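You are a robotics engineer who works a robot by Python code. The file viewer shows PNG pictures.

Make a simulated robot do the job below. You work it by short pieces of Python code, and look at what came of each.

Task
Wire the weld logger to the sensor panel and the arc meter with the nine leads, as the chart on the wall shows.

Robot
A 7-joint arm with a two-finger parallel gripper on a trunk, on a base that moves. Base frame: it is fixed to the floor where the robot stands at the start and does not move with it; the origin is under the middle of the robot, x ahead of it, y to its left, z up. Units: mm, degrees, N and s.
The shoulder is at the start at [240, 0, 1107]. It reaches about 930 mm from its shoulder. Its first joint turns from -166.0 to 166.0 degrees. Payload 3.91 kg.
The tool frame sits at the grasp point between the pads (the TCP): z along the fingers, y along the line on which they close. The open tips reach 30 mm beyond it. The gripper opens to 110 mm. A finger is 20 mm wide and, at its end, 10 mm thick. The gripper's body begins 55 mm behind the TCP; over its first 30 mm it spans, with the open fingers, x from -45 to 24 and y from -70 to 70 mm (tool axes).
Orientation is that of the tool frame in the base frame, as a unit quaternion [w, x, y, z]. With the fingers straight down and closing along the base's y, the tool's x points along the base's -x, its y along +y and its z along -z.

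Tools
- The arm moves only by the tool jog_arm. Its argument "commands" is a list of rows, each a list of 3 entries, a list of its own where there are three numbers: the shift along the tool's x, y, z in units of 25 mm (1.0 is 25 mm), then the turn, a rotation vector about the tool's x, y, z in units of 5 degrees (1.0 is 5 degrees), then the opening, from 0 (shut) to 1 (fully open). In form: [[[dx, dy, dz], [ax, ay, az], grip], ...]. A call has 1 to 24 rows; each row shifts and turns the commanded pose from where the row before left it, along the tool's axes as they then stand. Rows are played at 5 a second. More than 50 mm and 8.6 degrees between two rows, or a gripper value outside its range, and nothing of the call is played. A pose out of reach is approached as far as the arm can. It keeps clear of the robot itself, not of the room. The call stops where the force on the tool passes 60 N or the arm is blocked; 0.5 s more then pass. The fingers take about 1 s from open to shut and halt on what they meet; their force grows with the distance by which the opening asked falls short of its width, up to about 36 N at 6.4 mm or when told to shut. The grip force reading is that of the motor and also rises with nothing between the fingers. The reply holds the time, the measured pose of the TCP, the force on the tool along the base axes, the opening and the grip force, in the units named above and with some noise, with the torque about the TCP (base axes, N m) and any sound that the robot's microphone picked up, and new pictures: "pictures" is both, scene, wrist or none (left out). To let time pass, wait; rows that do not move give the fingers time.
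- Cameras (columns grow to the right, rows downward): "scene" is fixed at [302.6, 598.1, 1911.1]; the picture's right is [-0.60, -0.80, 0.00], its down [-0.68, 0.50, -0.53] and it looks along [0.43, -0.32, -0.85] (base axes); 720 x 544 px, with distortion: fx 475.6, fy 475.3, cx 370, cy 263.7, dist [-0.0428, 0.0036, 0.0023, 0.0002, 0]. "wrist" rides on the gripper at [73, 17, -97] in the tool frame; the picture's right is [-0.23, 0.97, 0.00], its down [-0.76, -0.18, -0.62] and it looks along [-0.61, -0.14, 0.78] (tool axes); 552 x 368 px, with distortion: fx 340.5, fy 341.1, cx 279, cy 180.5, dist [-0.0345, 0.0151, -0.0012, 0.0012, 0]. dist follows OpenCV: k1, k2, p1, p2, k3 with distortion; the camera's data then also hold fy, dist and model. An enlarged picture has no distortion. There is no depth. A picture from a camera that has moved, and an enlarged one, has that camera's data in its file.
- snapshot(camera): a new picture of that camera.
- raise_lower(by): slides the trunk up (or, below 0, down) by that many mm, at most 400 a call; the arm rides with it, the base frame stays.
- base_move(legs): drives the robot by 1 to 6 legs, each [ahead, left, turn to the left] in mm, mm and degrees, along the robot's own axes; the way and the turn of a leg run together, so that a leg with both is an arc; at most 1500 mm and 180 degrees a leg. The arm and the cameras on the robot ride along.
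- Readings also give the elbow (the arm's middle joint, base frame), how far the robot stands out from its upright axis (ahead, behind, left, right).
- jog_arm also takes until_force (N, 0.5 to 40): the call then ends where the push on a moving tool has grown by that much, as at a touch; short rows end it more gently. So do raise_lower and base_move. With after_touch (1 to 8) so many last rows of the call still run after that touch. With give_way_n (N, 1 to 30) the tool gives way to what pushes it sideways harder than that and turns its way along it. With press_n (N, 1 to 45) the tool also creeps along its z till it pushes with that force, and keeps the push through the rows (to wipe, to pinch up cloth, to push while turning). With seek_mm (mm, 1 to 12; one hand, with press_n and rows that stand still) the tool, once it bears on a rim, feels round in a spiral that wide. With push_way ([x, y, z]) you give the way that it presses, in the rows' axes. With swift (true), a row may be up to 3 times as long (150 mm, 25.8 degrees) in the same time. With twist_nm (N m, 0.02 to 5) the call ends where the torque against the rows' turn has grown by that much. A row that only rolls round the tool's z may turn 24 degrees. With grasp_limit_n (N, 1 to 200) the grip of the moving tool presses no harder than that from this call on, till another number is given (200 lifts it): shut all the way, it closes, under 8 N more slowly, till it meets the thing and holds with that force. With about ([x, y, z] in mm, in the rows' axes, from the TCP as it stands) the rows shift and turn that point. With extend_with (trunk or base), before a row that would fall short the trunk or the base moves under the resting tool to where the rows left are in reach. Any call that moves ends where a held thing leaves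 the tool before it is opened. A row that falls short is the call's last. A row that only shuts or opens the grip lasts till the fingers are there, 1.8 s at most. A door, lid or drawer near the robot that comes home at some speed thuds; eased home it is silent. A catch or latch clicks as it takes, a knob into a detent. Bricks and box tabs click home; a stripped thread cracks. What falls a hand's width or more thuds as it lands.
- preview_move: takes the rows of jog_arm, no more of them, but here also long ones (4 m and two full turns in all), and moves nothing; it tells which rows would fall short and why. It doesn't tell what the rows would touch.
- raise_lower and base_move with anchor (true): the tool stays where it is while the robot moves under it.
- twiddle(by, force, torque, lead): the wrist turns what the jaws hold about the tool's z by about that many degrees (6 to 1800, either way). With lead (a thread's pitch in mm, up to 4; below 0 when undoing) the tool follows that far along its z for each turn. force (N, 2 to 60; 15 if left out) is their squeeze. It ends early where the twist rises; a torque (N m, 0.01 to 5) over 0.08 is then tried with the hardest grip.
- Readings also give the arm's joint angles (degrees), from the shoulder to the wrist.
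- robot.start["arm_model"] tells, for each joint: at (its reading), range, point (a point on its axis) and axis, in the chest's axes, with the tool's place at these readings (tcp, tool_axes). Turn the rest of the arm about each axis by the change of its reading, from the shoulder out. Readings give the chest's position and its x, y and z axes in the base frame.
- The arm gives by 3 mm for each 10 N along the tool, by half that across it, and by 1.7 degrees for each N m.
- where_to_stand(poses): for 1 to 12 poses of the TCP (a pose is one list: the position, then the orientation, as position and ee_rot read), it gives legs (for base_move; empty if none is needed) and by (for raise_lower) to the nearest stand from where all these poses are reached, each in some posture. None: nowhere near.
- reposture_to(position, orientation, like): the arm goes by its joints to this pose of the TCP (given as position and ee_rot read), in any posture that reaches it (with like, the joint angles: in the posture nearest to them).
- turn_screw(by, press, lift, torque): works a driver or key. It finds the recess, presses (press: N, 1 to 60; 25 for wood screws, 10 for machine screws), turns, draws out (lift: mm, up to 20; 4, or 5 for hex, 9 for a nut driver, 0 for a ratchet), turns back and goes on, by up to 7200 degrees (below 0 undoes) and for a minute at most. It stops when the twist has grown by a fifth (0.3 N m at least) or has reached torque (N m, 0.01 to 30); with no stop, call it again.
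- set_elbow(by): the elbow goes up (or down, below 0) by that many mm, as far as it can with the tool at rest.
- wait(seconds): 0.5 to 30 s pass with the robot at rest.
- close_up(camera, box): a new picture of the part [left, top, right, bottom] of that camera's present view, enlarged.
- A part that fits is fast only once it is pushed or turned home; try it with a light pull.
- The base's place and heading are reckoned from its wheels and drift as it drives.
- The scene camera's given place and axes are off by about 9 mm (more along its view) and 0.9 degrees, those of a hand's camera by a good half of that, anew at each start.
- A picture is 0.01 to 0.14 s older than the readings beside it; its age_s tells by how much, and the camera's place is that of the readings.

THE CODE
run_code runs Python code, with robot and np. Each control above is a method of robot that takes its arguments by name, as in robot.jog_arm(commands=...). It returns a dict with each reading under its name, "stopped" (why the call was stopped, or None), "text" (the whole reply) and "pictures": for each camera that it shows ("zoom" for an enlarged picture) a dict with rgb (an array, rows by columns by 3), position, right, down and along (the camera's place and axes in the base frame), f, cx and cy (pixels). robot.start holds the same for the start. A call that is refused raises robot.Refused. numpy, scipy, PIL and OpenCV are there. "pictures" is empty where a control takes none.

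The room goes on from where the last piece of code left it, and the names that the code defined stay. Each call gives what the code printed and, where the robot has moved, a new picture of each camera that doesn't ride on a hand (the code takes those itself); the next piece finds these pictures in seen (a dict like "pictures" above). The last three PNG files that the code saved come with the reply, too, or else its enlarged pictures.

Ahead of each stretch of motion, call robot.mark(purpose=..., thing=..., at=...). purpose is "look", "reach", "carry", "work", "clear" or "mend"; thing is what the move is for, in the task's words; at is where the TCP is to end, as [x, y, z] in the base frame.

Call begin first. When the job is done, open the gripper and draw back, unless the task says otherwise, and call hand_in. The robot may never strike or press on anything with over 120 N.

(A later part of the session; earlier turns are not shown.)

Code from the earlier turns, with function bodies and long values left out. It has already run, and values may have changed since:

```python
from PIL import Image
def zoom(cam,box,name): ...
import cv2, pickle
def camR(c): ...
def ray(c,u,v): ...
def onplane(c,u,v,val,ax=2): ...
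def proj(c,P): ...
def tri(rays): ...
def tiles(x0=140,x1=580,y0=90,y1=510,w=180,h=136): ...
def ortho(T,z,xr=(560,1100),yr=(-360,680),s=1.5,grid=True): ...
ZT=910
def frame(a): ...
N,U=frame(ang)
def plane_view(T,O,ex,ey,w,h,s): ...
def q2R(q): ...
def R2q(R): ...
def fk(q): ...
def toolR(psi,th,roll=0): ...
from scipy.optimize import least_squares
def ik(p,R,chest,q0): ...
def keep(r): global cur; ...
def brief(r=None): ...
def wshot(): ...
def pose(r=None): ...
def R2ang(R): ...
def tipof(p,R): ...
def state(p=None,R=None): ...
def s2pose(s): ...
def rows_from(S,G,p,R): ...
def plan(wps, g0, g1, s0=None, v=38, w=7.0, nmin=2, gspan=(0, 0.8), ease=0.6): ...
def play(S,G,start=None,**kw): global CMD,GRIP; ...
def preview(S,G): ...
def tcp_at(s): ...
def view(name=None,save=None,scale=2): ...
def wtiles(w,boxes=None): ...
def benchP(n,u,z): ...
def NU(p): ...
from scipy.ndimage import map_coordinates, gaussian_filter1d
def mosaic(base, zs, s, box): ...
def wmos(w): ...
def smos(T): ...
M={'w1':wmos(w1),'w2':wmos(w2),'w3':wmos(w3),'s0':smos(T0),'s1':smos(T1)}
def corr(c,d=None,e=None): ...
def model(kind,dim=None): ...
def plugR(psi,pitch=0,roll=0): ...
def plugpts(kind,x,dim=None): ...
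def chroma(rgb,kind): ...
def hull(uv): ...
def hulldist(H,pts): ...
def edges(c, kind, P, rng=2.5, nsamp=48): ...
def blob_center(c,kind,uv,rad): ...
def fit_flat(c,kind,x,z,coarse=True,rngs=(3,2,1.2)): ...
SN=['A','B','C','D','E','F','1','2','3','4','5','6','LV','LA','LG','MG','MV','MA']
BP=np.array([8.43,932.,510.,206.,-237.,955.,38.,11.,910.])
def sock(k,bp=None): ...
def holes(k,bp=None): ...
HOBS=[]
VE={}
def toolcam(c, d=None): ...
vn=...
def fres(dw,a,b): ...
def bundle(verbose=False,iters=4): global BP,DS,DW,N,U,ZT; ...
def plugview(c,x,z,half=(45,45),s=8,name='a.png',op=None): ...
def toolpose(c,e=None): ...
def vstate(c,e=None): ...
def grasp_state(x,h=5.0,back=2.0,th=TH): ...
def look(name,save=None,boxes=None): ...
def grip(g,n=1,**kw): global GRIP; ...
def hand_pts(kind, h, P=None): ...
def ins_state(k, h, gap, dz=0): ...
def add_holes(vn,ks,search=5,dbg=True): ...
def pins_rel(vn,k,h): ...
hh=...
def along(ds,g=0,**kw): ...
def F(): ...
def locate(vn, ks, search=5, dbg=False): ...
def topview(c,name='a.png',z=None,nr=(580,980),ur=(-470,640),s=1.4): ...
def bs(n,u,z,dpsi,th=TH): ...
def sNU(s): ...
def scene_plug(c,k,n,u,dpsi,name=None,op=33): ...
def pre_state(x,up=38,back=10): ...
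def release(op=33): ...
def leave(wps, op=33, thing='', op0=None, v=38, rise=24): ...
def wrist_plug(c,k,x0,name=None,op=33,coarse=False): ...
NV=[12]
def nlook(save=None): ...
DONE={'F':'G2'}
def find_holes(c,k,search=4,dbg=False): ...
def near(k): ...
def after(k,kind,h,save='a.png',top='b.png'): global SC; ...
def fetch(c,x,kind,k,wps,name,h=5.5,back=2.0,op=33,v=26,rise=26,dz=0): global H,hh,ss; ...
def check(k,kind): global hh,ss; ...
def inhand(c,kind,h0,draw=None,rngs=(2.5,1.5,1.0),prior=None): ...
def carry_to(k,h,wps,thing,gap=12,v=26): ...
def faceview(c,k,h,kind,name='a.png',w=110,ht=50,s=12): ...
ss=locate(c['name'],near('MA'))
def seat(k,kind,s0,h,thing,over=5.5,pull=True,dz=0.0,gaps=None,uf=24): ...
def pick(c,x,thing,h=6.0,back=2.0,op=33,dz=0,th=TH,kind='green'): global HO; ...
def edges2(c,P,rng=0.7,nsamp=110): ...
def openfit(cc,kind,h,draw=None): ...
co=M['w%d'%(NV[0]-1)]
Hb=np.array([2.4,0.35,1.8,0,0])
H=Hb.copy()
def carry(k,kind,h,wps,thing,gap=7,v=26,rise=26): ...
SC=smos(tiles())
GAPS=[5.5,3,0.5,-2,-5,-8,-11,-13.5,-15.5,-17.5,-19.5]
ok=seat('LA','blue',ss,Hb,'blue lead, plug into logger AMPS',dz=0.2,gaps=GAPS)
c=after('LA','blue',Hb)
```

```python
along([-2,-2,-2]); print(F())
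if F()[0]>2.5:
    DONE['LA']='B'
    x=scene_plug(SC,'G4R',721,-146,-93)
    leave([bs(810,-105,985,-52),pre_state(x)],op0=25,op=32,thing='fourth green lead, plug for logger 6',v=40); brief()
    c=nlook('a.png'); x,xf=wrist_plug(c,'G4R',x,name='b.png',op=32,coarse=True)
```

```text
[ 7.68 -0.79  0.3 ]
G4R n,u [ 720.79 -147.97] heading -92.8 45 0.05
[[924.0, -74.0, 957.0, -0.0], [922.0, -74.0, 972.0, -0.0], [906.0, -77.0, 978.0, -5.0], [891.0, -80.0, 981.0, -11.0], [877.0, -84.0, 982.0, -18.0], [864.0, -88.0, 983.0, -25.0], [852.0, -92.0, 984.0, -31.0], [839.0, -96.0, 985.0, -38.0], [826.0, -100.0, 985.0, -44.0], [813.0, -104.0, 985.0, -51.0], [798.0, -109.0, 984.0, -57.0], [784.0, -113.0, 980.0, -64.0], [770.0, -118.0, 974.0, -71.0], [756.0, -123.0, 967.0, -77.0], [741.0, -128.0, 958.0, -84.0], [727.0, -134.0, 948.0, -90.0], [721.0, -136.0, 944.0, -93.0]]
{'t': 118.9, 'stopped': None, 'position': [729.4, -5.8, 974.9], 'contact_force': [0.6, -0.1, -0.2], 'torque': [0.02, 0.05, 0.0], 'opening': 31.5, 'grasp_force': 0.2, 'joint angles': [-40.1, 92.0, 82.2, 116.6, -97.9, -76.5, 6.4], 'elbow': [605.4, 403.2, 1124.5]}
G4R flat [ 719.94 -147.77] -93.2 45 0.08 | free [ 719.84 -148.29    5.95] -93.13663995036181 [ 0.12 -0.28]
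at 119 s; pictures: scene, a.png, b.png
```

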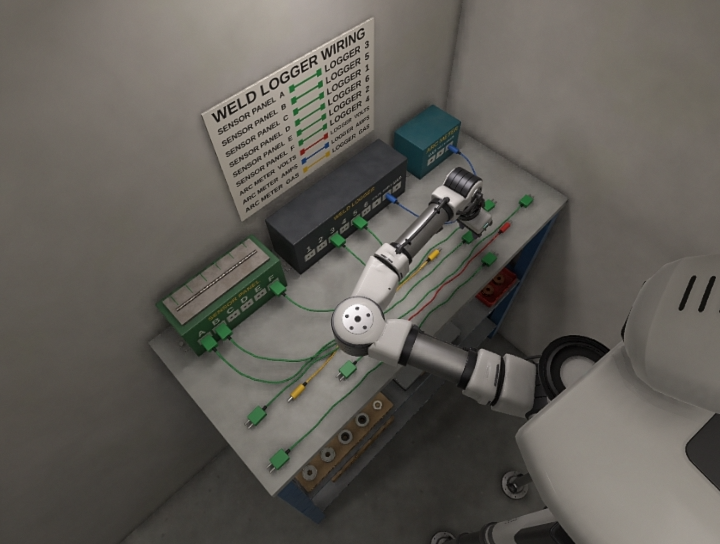

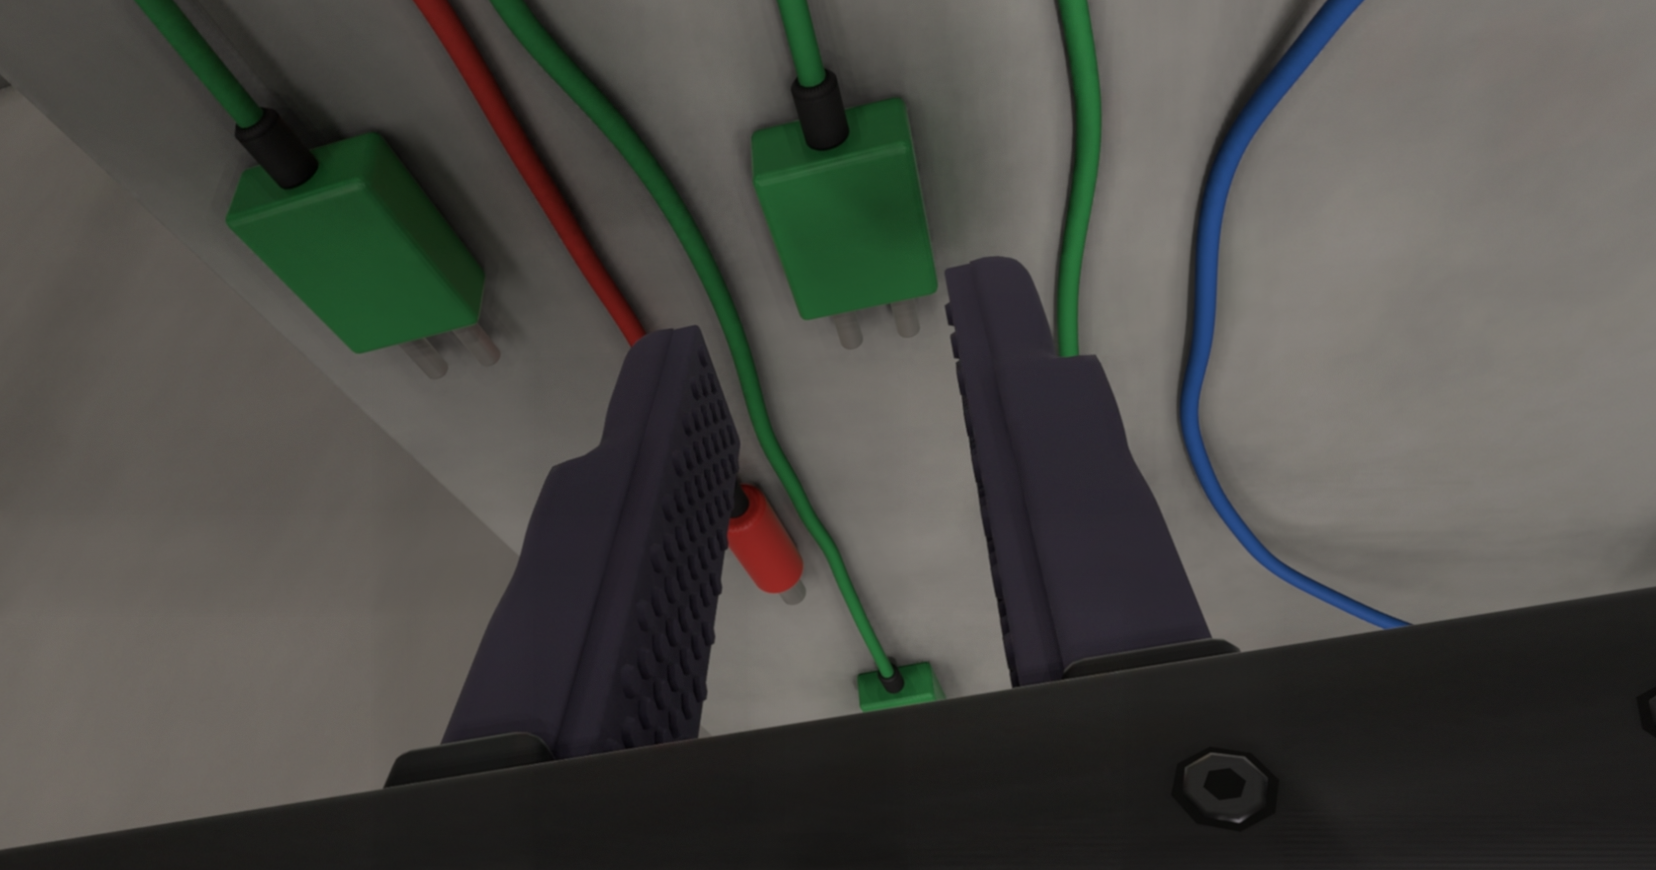

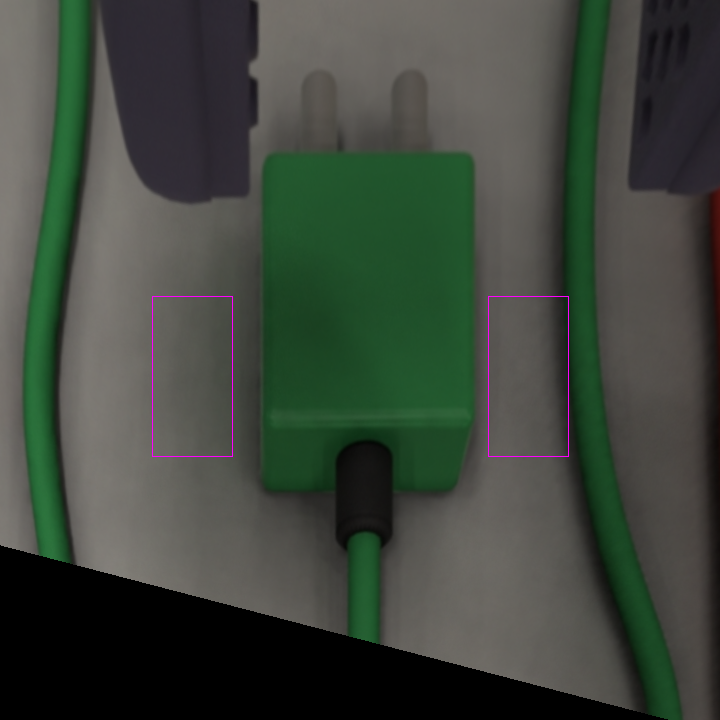

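```python
u6=NU(sock('6'))[1]
c=fetch(c,x,'green','6',[bs(712,-60,980,-48),bs(755,12,990,-8),bs(845,u6+2,985,0),bs(882,u6,966,0)],"fourth green lead, plug to logger 6",h=6,op=32,v=30,rise=30)
SC=smos(tiles()); topview(SC,'b.png');
```

```text
down [-0.03 -0.2   0.  ] None
opening 23.9 [-0.03  0.41 -0.6 ]
in hand [ 2.32  0.22  0.5   0.52 -0.37] sd [0.33 0.1  0.31 0.18 0.39] n 71 res 0.25
[[720.0, -145.0, 920.0, -93.0], [720.0, -142.0, 948.0, -92.0], [717.0, -129.0, 960.0, -85.0], [715.0, -116.0, 966.0, -78.0], [713.0, -103.0, 970.0, -71.0], [712.0, -90.0, 974.0, -64.0], [711.0, -77.0, 976.0, -57.0], [711.0, -64.0, 979.0, -50.0], [714.0, -51.0, 982.0, -44.0], [718.0, -38.0, 984.0, -37.0], [724.0, -24.0, 986.0, -30.0], [731.0, -11.0, 988.0, -23.0], [740.0, 1.0, 989.0, -16.0], [752.0, 11.0, 990.0, -9.0], [779.0, 11.0, 989.0, -4.0], [808.0, 8.0, 988.0, -1.0], [837.0, 5.0, 986.0, -0.0], [865.0, 3.0, 978.0, 0.0], [888.0, 2.0, 960.0, 0.0], [896.0, 2.0, 951.0, 0.0], [901.0, 2.0, 950.0, 0.0], [905.0, 2.0, 950.0, 0.0]]
{'t': 125.7, 'stopped': None, 'position': [881.6, 152.4, 978.0], 'contact_force': [-0.6, 0.3, -0.3], 'torque': [0.01, 0.01, 0.0], 'opening': 23.9, 'grasp_force': 36.1, 'joint angles': [-44.5, 101.0, 90.4, 101.8, -82.0, -79.9, -68.9], 'elbow': [585.6, 420.6, 1179.8]}
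in hand [ 2.04  0.23  0.77 -0.07 -0.28] sd [0.3  0.09 0.28 0.17 0.36] n 71 res 0.16
located [ 0.19  0.45 -0.93  0.12  0.03  0.05] [('4', 0, 0.1), ('4', 1, 0.2), ('6', 1, 0.8), ('LG', 0, 0.2)]
pins [-8.23 -0.13 -1.13] [903.66   1.88 948.79   0.15  20.08   0.34]
at 126 s; pictures: scene, a.png, b.png
```

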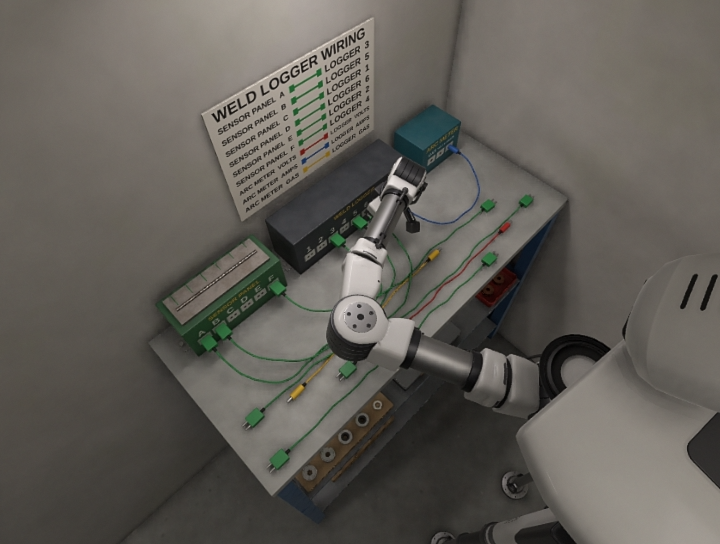

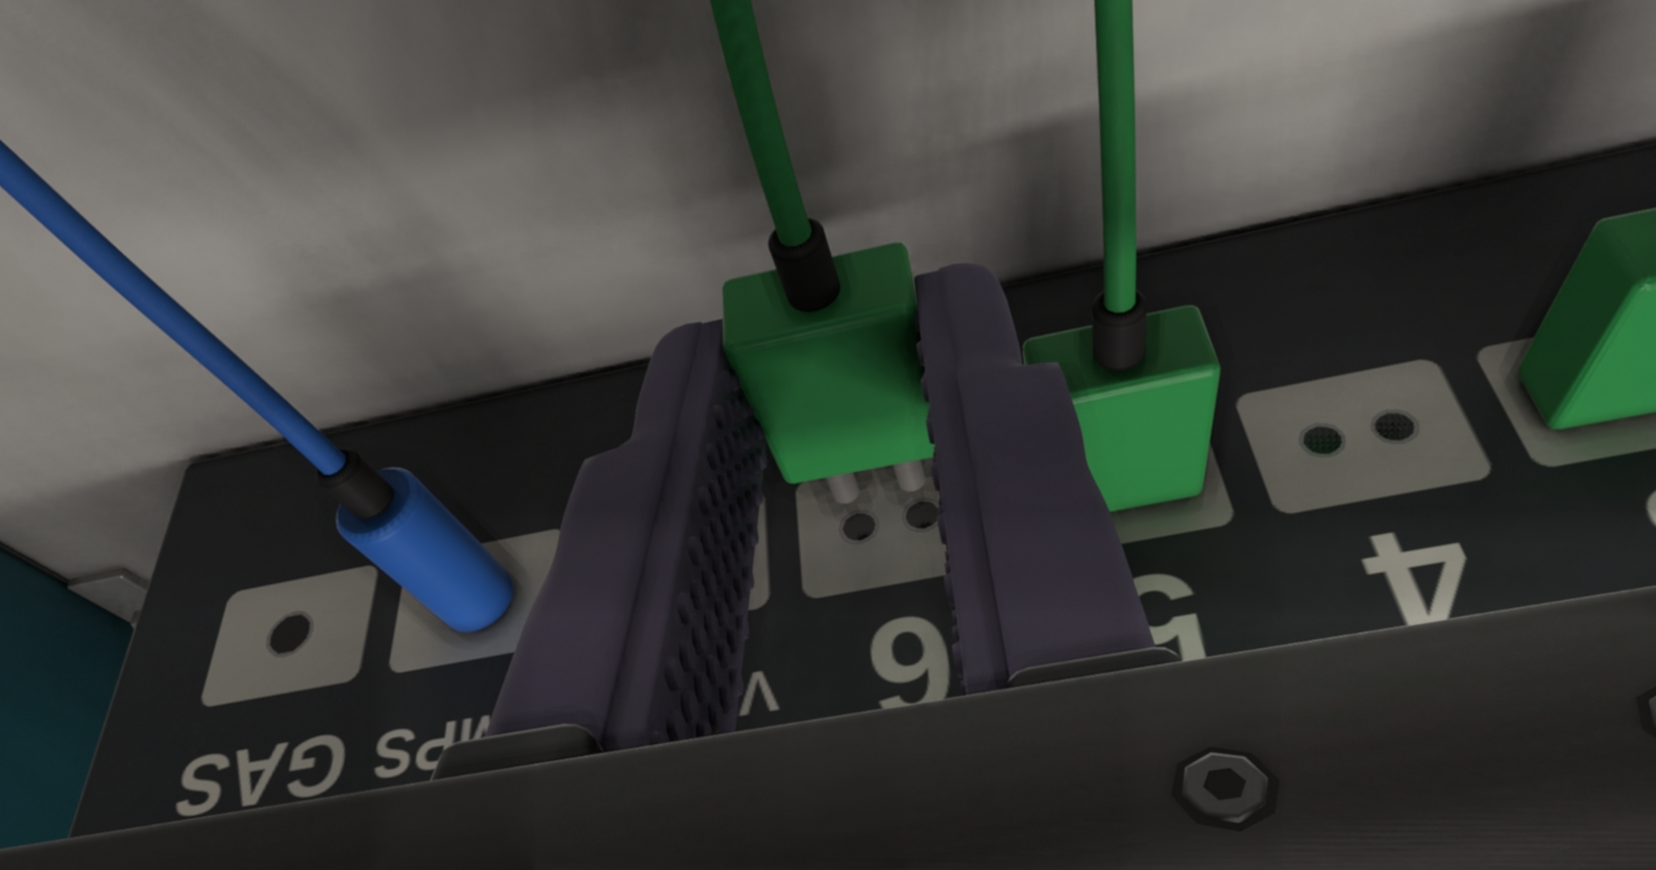

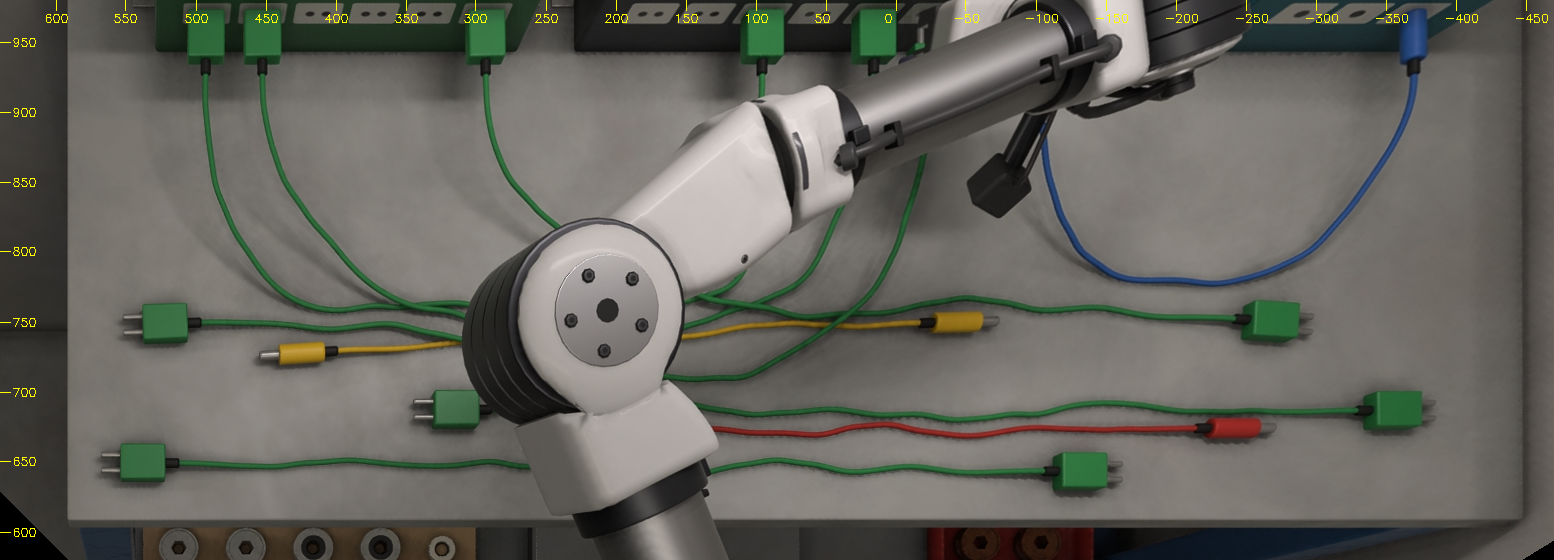

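```python
def seat(k,kind,s0,h,thing,dz=0.0,gaps=None,uf=24):
    hs=np.array(h,float); hs[3]=0; hs[4]=hs[4] if abs(hs[4])>1.2 else 0
    hs[:3]=np.array(h[:3])+plugR(h[3],h[4])@[30,0,0]-plugR(hs[3],hs[4])@[30,0,0]
    S=np.array([ins_state(k,hs,x,dz=dz) for x in (gaps or GAPS)])
    robot.mark(purpose='work',thing=thing,at=tcp_at(ins_state(k,hs,-14)))
    n0=NU(cur['position'])[0]; play(S,np.zeros(len(S)),start=s0,until_force=uf); f=F(); txt=cur['text']
    print('push',f,'moved',round(NU(cur['position'])[0]-n0,1),cur['stopped'],'|',txt[txt.find('heard'):] if 'heard' in txt else 'no sound')
    if 'heard' not in txt or cur['stopped']: return False
    n1=NU(cur['position'])[0]; d=-7.6+(f[0]+12.5)/3.5
    along([d*0.55,d,d,d]); f=F()
    if f[0]<2: along([-1.2]*3); f=F()
    txt=cur['text']; print('pull',f,'moved',round(NU(cur['position'])[0]-n1,1),txt[txt.find('heard'):] if 'heard' in txt else '')
    return f[0]>2
ok=seat('6','green',ss,hh,'fourth green lead, plug into logger 6'); print(ok)
c=after('6','green',hh)
```

```text
push [-16.01   1.9    1.  ] moved 22.0 None | heard: snap
pull [ 4.15 -1.82  1.5 ] moved -1.4 
True
in hand [ 1.91  0.25  0.82  0.01 -0.21] sd [0.32 0.09 0.3  0.16 0.38] n 71 res 0.11
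located [-0.25  0.4   0.46  0.07  0.01 -0.  ] [('4', 0, 0.1), ('4', 1, 0.0), ('LG', 0, 0.0)]
pin tips past the face [13.73 -0.02  0.44]
at 129 s; pictures: scene, a.png, b.png
```

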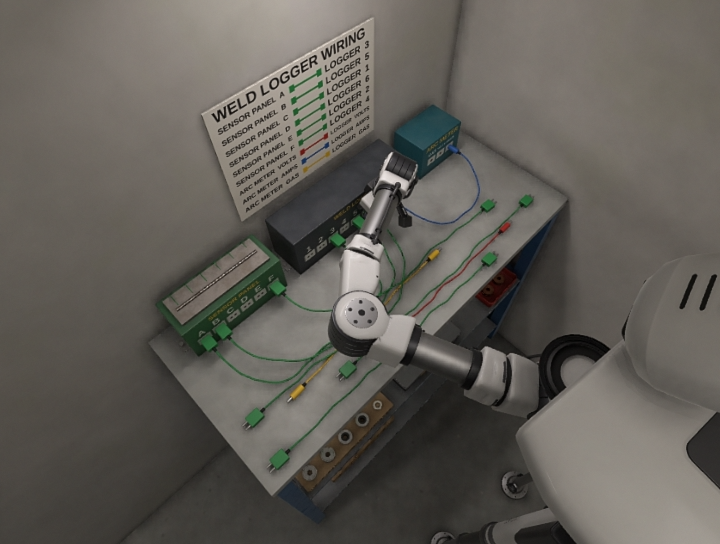

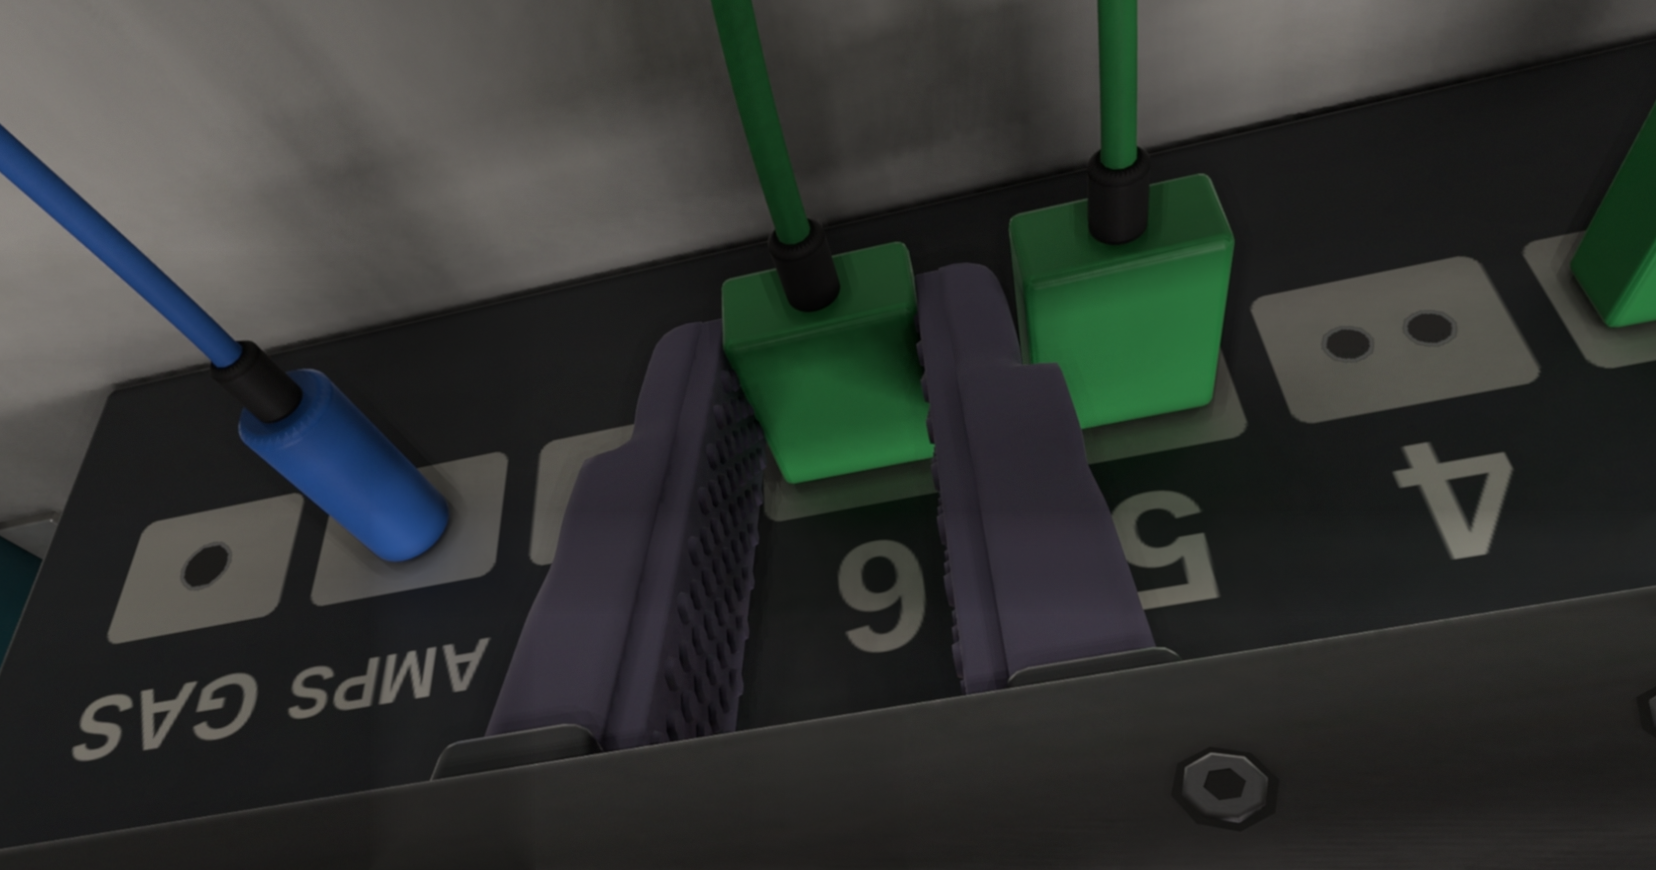

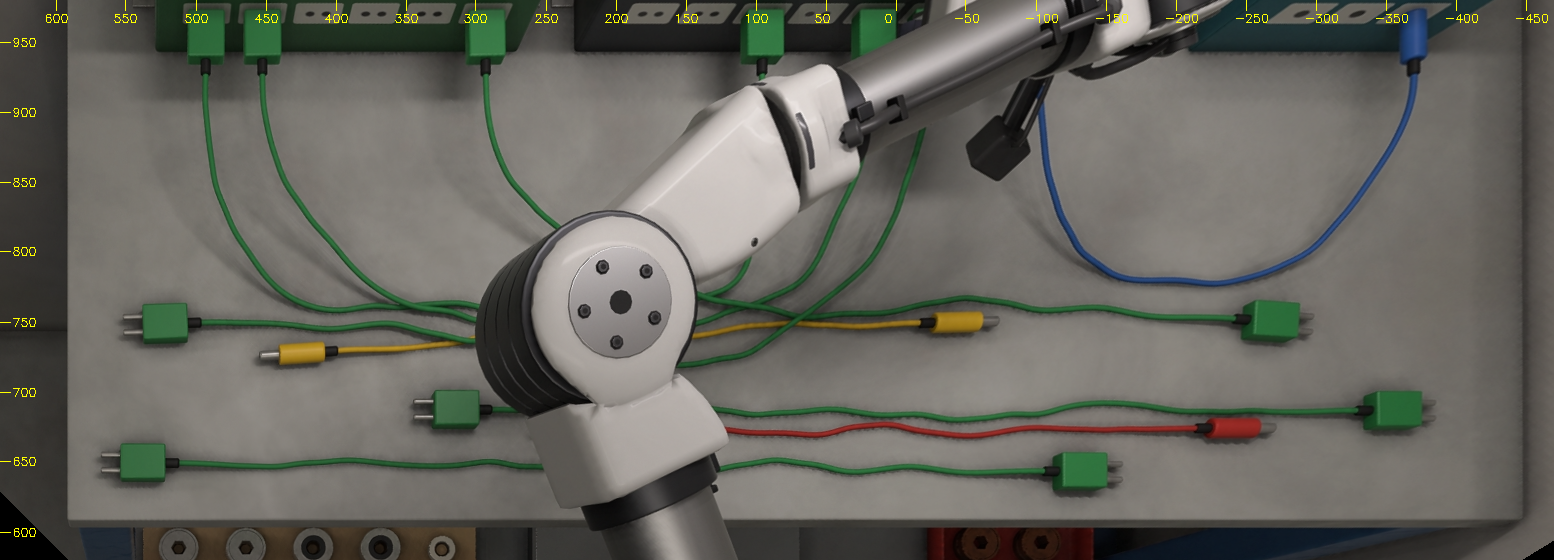

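```python
DONE['6']='G4'
x=scene_plug(SC,'G4L',748,523,90)
leave([bs(870,150,1000,28),bs(775,400,992,72),pre_state(x)],op0=28.2,op=33,thing="logger 6's lead, plug for sensor panel D",v=44); brief()
c=nlook('a.png'); x,xf=wrist_plug(c,'G4L',x,op=33,coarse=True)
SC=smos(tiles()); topview(SC,'b.png');
```

```text
G4L n,u [748.3  522.39] heading 91.9 48 0.1
[[925.0, 2.0, 959.0, -0.0], [923.0, 2.0, 975.0, -0.0], [910.0, 27.0, 989.0, 5.0], [899.0, 61.0, 995.0, 11.0], [888.0, 95.0, 998.0, 18.0], [877.0, 130.0, 1000.0, 24.0], [864.0, 165.0, 1000.0, 31.0], [850.0, 202.0, 1000.0, 37.0], [835.0, 239.0, 999.0, 44.0], [820.0, 276.0, 998.0, 50.0], [805.0, 314.0, 997.0, 57.0], [791.0, 351.0, 995.0, 63.0], [778.0, 388.0, 993.0, 70.0], [768.0, 425.0, 987.0, 76.0], [759.0, 461.0, 972.0, 83.0], [751.0, 496.0, 952.0, 89.0], [749.0, 510.0, 944.0, 92.0]]
{'t': 134.4, 'stopped': None, 'position': [651.6, 618.5, 973.3], 'contact_force': [0.4, -0.1, -0.8], 'torque': [0.01, 0.02, 0.02], 'opening': 32.7, 'grasp_force': 0.1, 'joint angles': [-96.2, 103.2, 92.6, 103.0, -83.2, -91.3, -108.2], 'elbow': [305.9, 553.7, 1191.3]}
G4L flat [748.6  522.65] 91.5 44 0.1 | free [748.77 523.65   5.43] 91.63142204269322 [ 0.7  -0.53]
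at 134 s; pictures: scene, a.png, b.png
```

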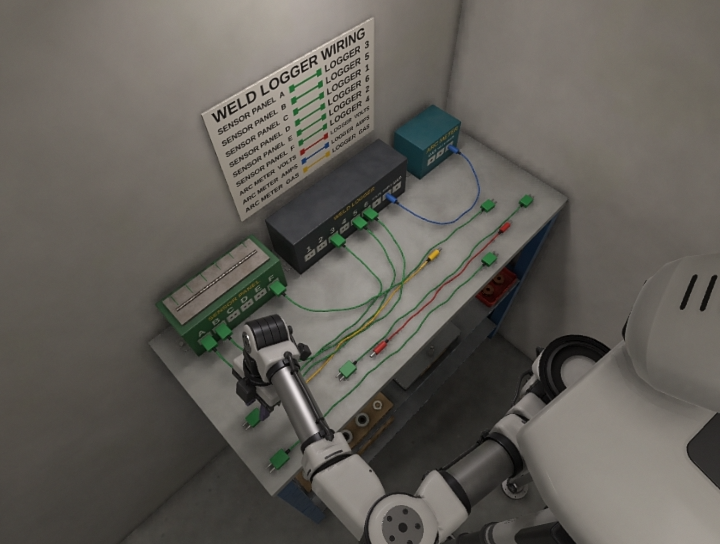

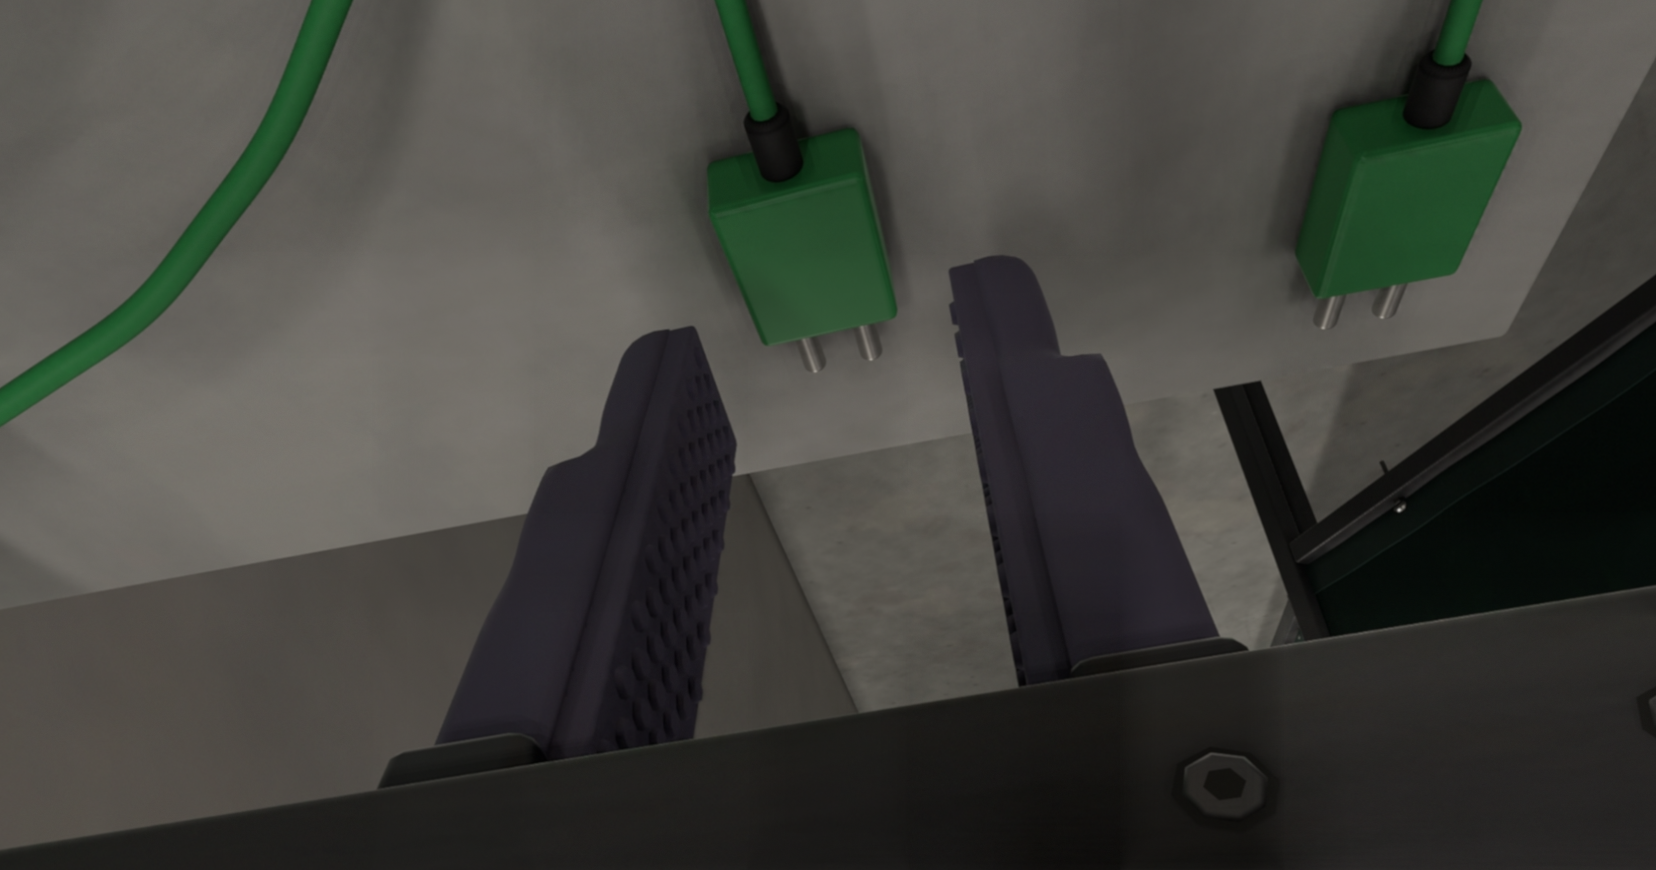

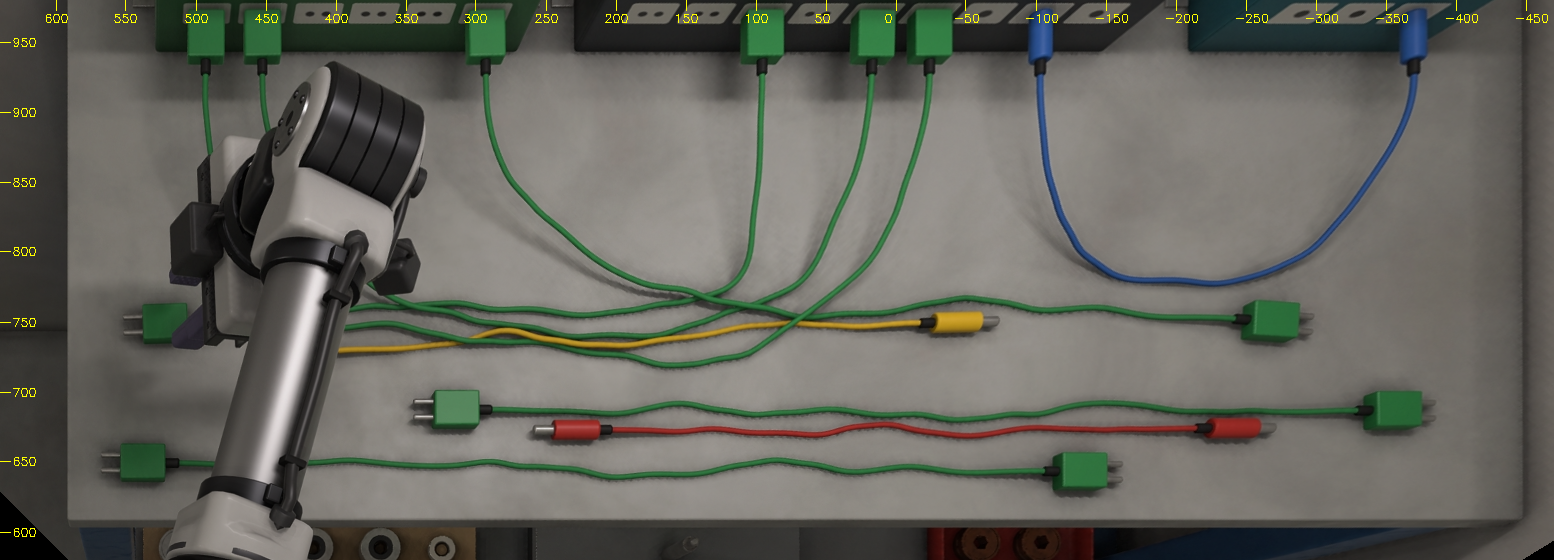

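```python
uD=NU(sock('D'))[1]
c=fetch(c,x,'green','D',[bs(830,485,990,55),bs(875,410,985,14)],"logger 6's lead, plug to sensor panel D",h=5.5,op=33,v=30,rise=30)
```

```text
down [0.33 0.76 0.4 ] None
opening 23.9 [ 0.33 -0.46  0.7 ]
in hand [2.96 0.24 0.38 0.39 0.19] sd [0.4  0.11 0.37 0.17 0.46] n 70 res 0.23
[[750.0, 521.0, 919.0, 91.0], [752.0, 520.0, 948.0, 90.0], [768.0, 514.0, 966.0, 84.0], [784.0, 508.0, 976.0, 77.0], [799.0, 501.0, 982.0, 70.0], [814.0, 494.0, 987.0, 64.0], [827.0, 487.0, 990.0, 57.0], [837.0, 479.0, 990.0, 50.0], [845.0, 468.0, 990.0, 43.0], [852.0, 456.0, 989.0, 37.0], [858.0, 442.0, 988.0, 30.0], [865.0, 428.0, 987.0, 23.0], [872.0, 414.0, 986.0, 16.0], [881.0, 401.0, 979.0, 9.0], [891.0, 386.0, 959.0, 3.0], [895.0, 380.0, 951.0, 0.0], [900.0, 380.0, 950.0, 0.0], [904.0, 380.0, 950.0, 0.0]]
{'t': 140.6, 'stopped': None, 'position': [820.1, 523.3, 977.3], 'contact_force': [-1.2, -0.5, 0.7], 'torque': [-0.01, 0.01, -0.01], 'opening': 23.9, 'grasp_force': 36.4, 'joint angles': [-82.7, 95.2, 86.4, 94.1, -87.9, -74.7, -22.3], 'elbow': [391.4, 549.4, 1147.3]}
in hand [ 3.6   0.16 -0.31  0.63  1.17] sd [0.48 0.12 0.45 0.22 0.6 ] n 69 res 0.44
located [-0.89 -0.02 -0.57 -0.07  0.    0.05] [('C', 0, 0.0), ('D', 1, 0.0)]
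pins [-6.02 -1.52 -1.12] [904.32 378.63 949.18   0.26  19.97   0.1 ]
at 141 s; pictures: scene, a.png
```

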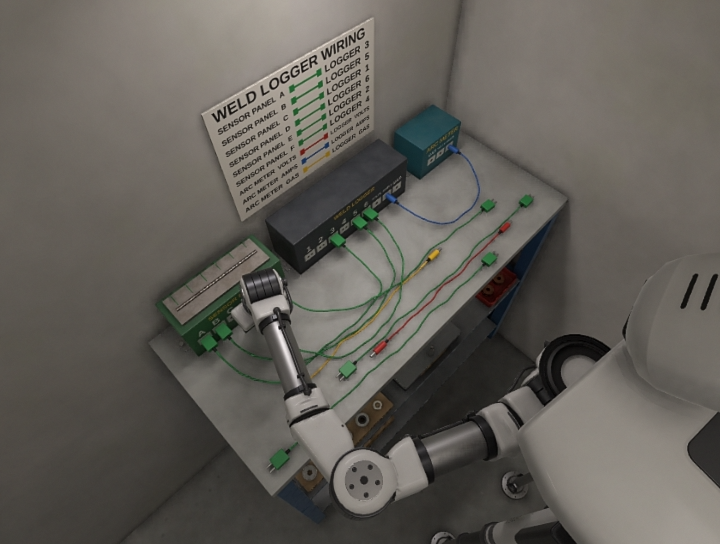

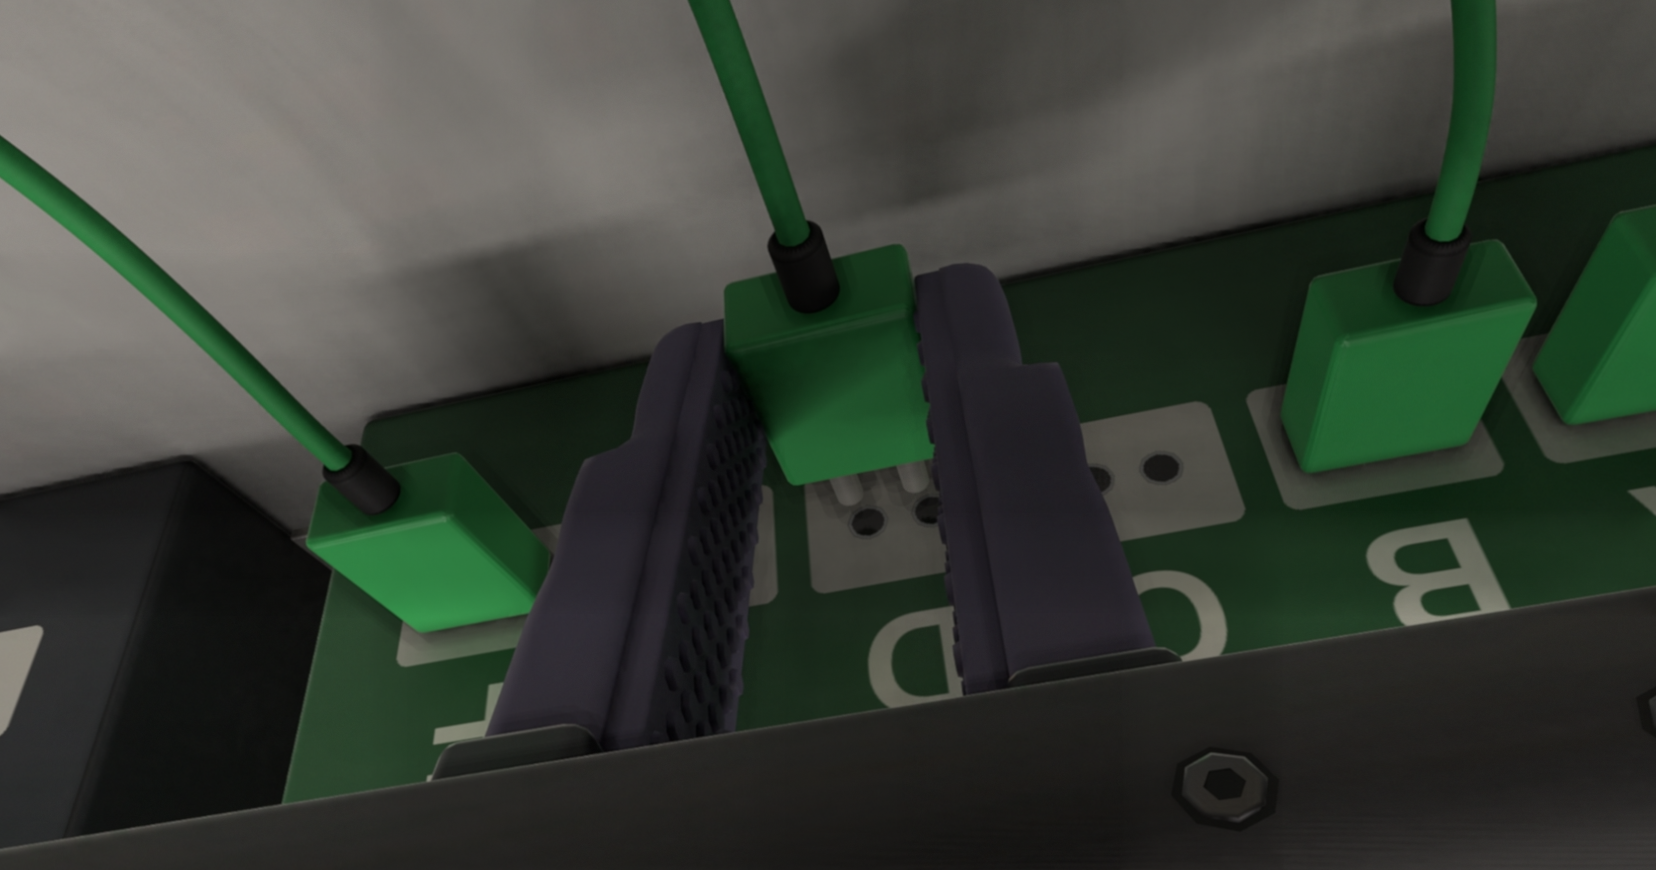

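```python
def plate_edges(c,ks,rng=1.8):
    out=[]; im=c['rgb'].astype(np.float32); Zu=np.array([0,0,1.]); t=np.arange(-rng-1.2,rng+1.2,0.08)
    for k in ks:
        O=sock(k)
        for nrm,half,tan,ext in ((U,16.0,Zu,8),(-U,16.0,Zu,8),(Zu,12.0,U,12),(-Zu,12.0,U,12)):
            for a in np.arange(-ext,ext+0.1,2):
                P0=O+nrm*half+tan*a; q=proj(c,P0+t[:,None]*nrm)
                if q.min()<3 or q[:,0].max()>im.shape[1]-4 or q[:,1].max()>im.shape[0]-4: continue
                pr=np.stack([map_coordinates(im[...,j],[q[:,1],q[:,0]],order=1) for j in range(3)],1); r=gaussian_filter1d(pr[:,0],1.5)
                i=np.argmin(np.gradient(r)[14:-14])+14; hi,lo=r[i-12],r[i+12]; a_,b_=pr[i-12],pr[i+12]
                if hi<55 or lo>0.5*hi or abs(a_[1]-a_[0])>9 or a_[2]>a_[0]+1 or b_[0]>b_[1]+3 or abs(r[i-8]-hi)>0.12*hi: continue
                kk=np.where((r[i-12:i+12]>(hi+lo)/2)&(r[i-11:i+13]<=(hi+lo)/2))[0]
                if len(kk)!=1: continue
                j=i-12+kk[0]; tt=t[j]+0.08*(r[j]-(hi+lo)/2)/(r[j]-r[j+1]); out.append((proj(c,P0+tt*nrm)[0],P0,nrm))
    return out
def locate(vn,ks,search=5,dbg=False):
    add_holes(vn,ks,search,dbg); hs=[o for o in HOBS if o[0]==vn]; c=M[vn]; e=np.zeros(6)
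    P=np.array([holes(k)[j] for _,k,j,p in hs]).reshape(-1,3); uv=np.array([o[3] for o in hs]).reshape(-1,2)
    fh=lambda e:np.r_[(proj(corr(c,None,e),P)-uv).ravel()/0.3 if len(P) else [],e[:3]/1.5,e[3:]/0.2]
    e=least_squares(fh,e,loss='soft_l1').x; uc=NU(vstate(c)[:3])[1]
    for rng in (2.2,1.0):
        PE=plate_edges(corr(c,None,e),[k for k in SN if abs(NU(sock(k))[1]-uc)<210],rng); q=np.array([x[0] for x in PE]); P0=np.array([x[1] for x in PE]); nr=np.array([x[2] for x in PE])
        def fe(y):
            cc=corr(c,None,y[:6]); d=np.c_[(q[:,0]-cc['cx'])/cc['f'],(q[:,1]-cc['cy'])/cc['f'],np.ones(len(q))]@camR(cc).T
            X=cc['position']+d*((BP[1]-cc['position']@N)/(d@N))[:,None]; return np.r_[(((X-P0)*nr).sum(1)-y[6])/0.12,fh(y[:6]),y[6]/0.15]
        s=least_squares(fe,np.r_[e,0],loss='cauchy',x_scale=1.0); e=s.x[:6]
    VE[vn]=e; print('located',s.x,'holes',len(hs),'edge pts',len(q),'med',np.median(abs(s.fun[:len(q)])*0.12).round(3)); return vstate(c,e)
vn='w%d'%(NV[0]-2); print(VE[vn]); locate(vn,['4','LG'])
ss=locate(c['name'],near('D')); print(pins_rel(c['name'],'D',hh),pins_rel(c['name'],'D',H)); faceview(c,'D',H,'green')
```

```text
Traceback (most recent call last):
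  File "code60", line 28, in <module>
    vn='w%d'%(NV[0]-2); print(VE[vn]); locate(vn,['4','LG'])
                              ~~^^^^
KeyError: 'w43'
at 141 s; pictures: none, as the robot has not moved
```

```python
vn=sorted(VE,key=lambda v:int(v[1:]))[-2]; print(vn,VE[vn]); locate(vn,['4','LG'])
ss=locate(c['name'],near('D')); print(pins_rel(c['name'],'D',hh),pins_rel(c['name'],'D',H)); faceview(c,'D',H,'green')
```

```text
w42 [-0.25  0.4   0.46  0.07  0.01 -0.  ]
located [-0.65  0.45  0.45  0.09 -0.12 -0.01  0.09] holes 3 edge pts 155 med 0.015
located [-1.39 -0.03 -0.53  0.   -0.   -0.03  0.1 ] holes 2 edge pts 102 med 0.009
[-6.51 -1.47 -1.07] [-7.14 -1.51 -0.9 ]
at 141 s; pictures: a.png
```

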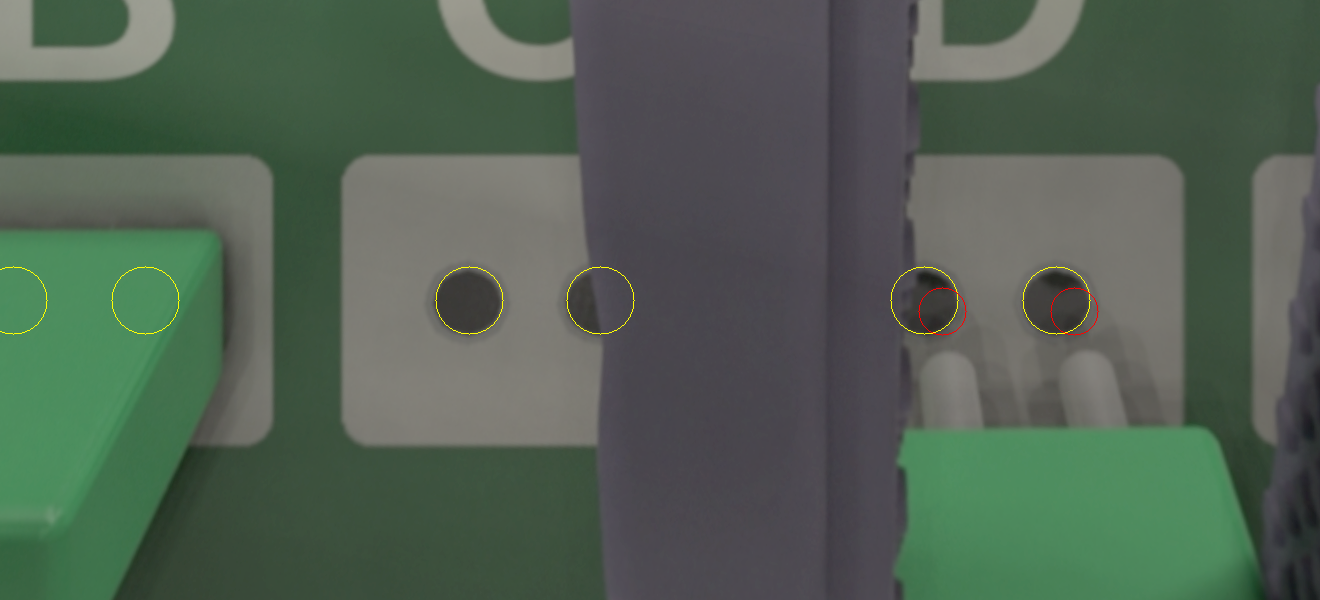

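```python
ok=seat('D','green',ss,H,"logger 6's lead, plug into sensor panel D",gaps=[5.5,3.5,1.5,-0.5,-2.5,-5,-8,-11,-13.5,-15.5,-17.5,-19.5]); print(ok)
c=after('D','green',H)
```

```text
push [-13.61  -0.13  -0.1 ] moved 18.9 None | heard: snap
pull [ 7.32  1.3  -0.8 ] moved 0.5 
True
in hand [ 3.4   0.2  -0.13  0.66  0.83] sd [0.47 0.13 0.44 0.23 0.57] n 68 res 0.54
located [-1.32 -0.96  0.43  0.14 -0.01  0.12  0.1 ] holes 1 edge pts 92 med 0.013
pin tips past the face [13.92  0.2   0.37]
at 144 s; pictures: scene, a.png, b.png
```

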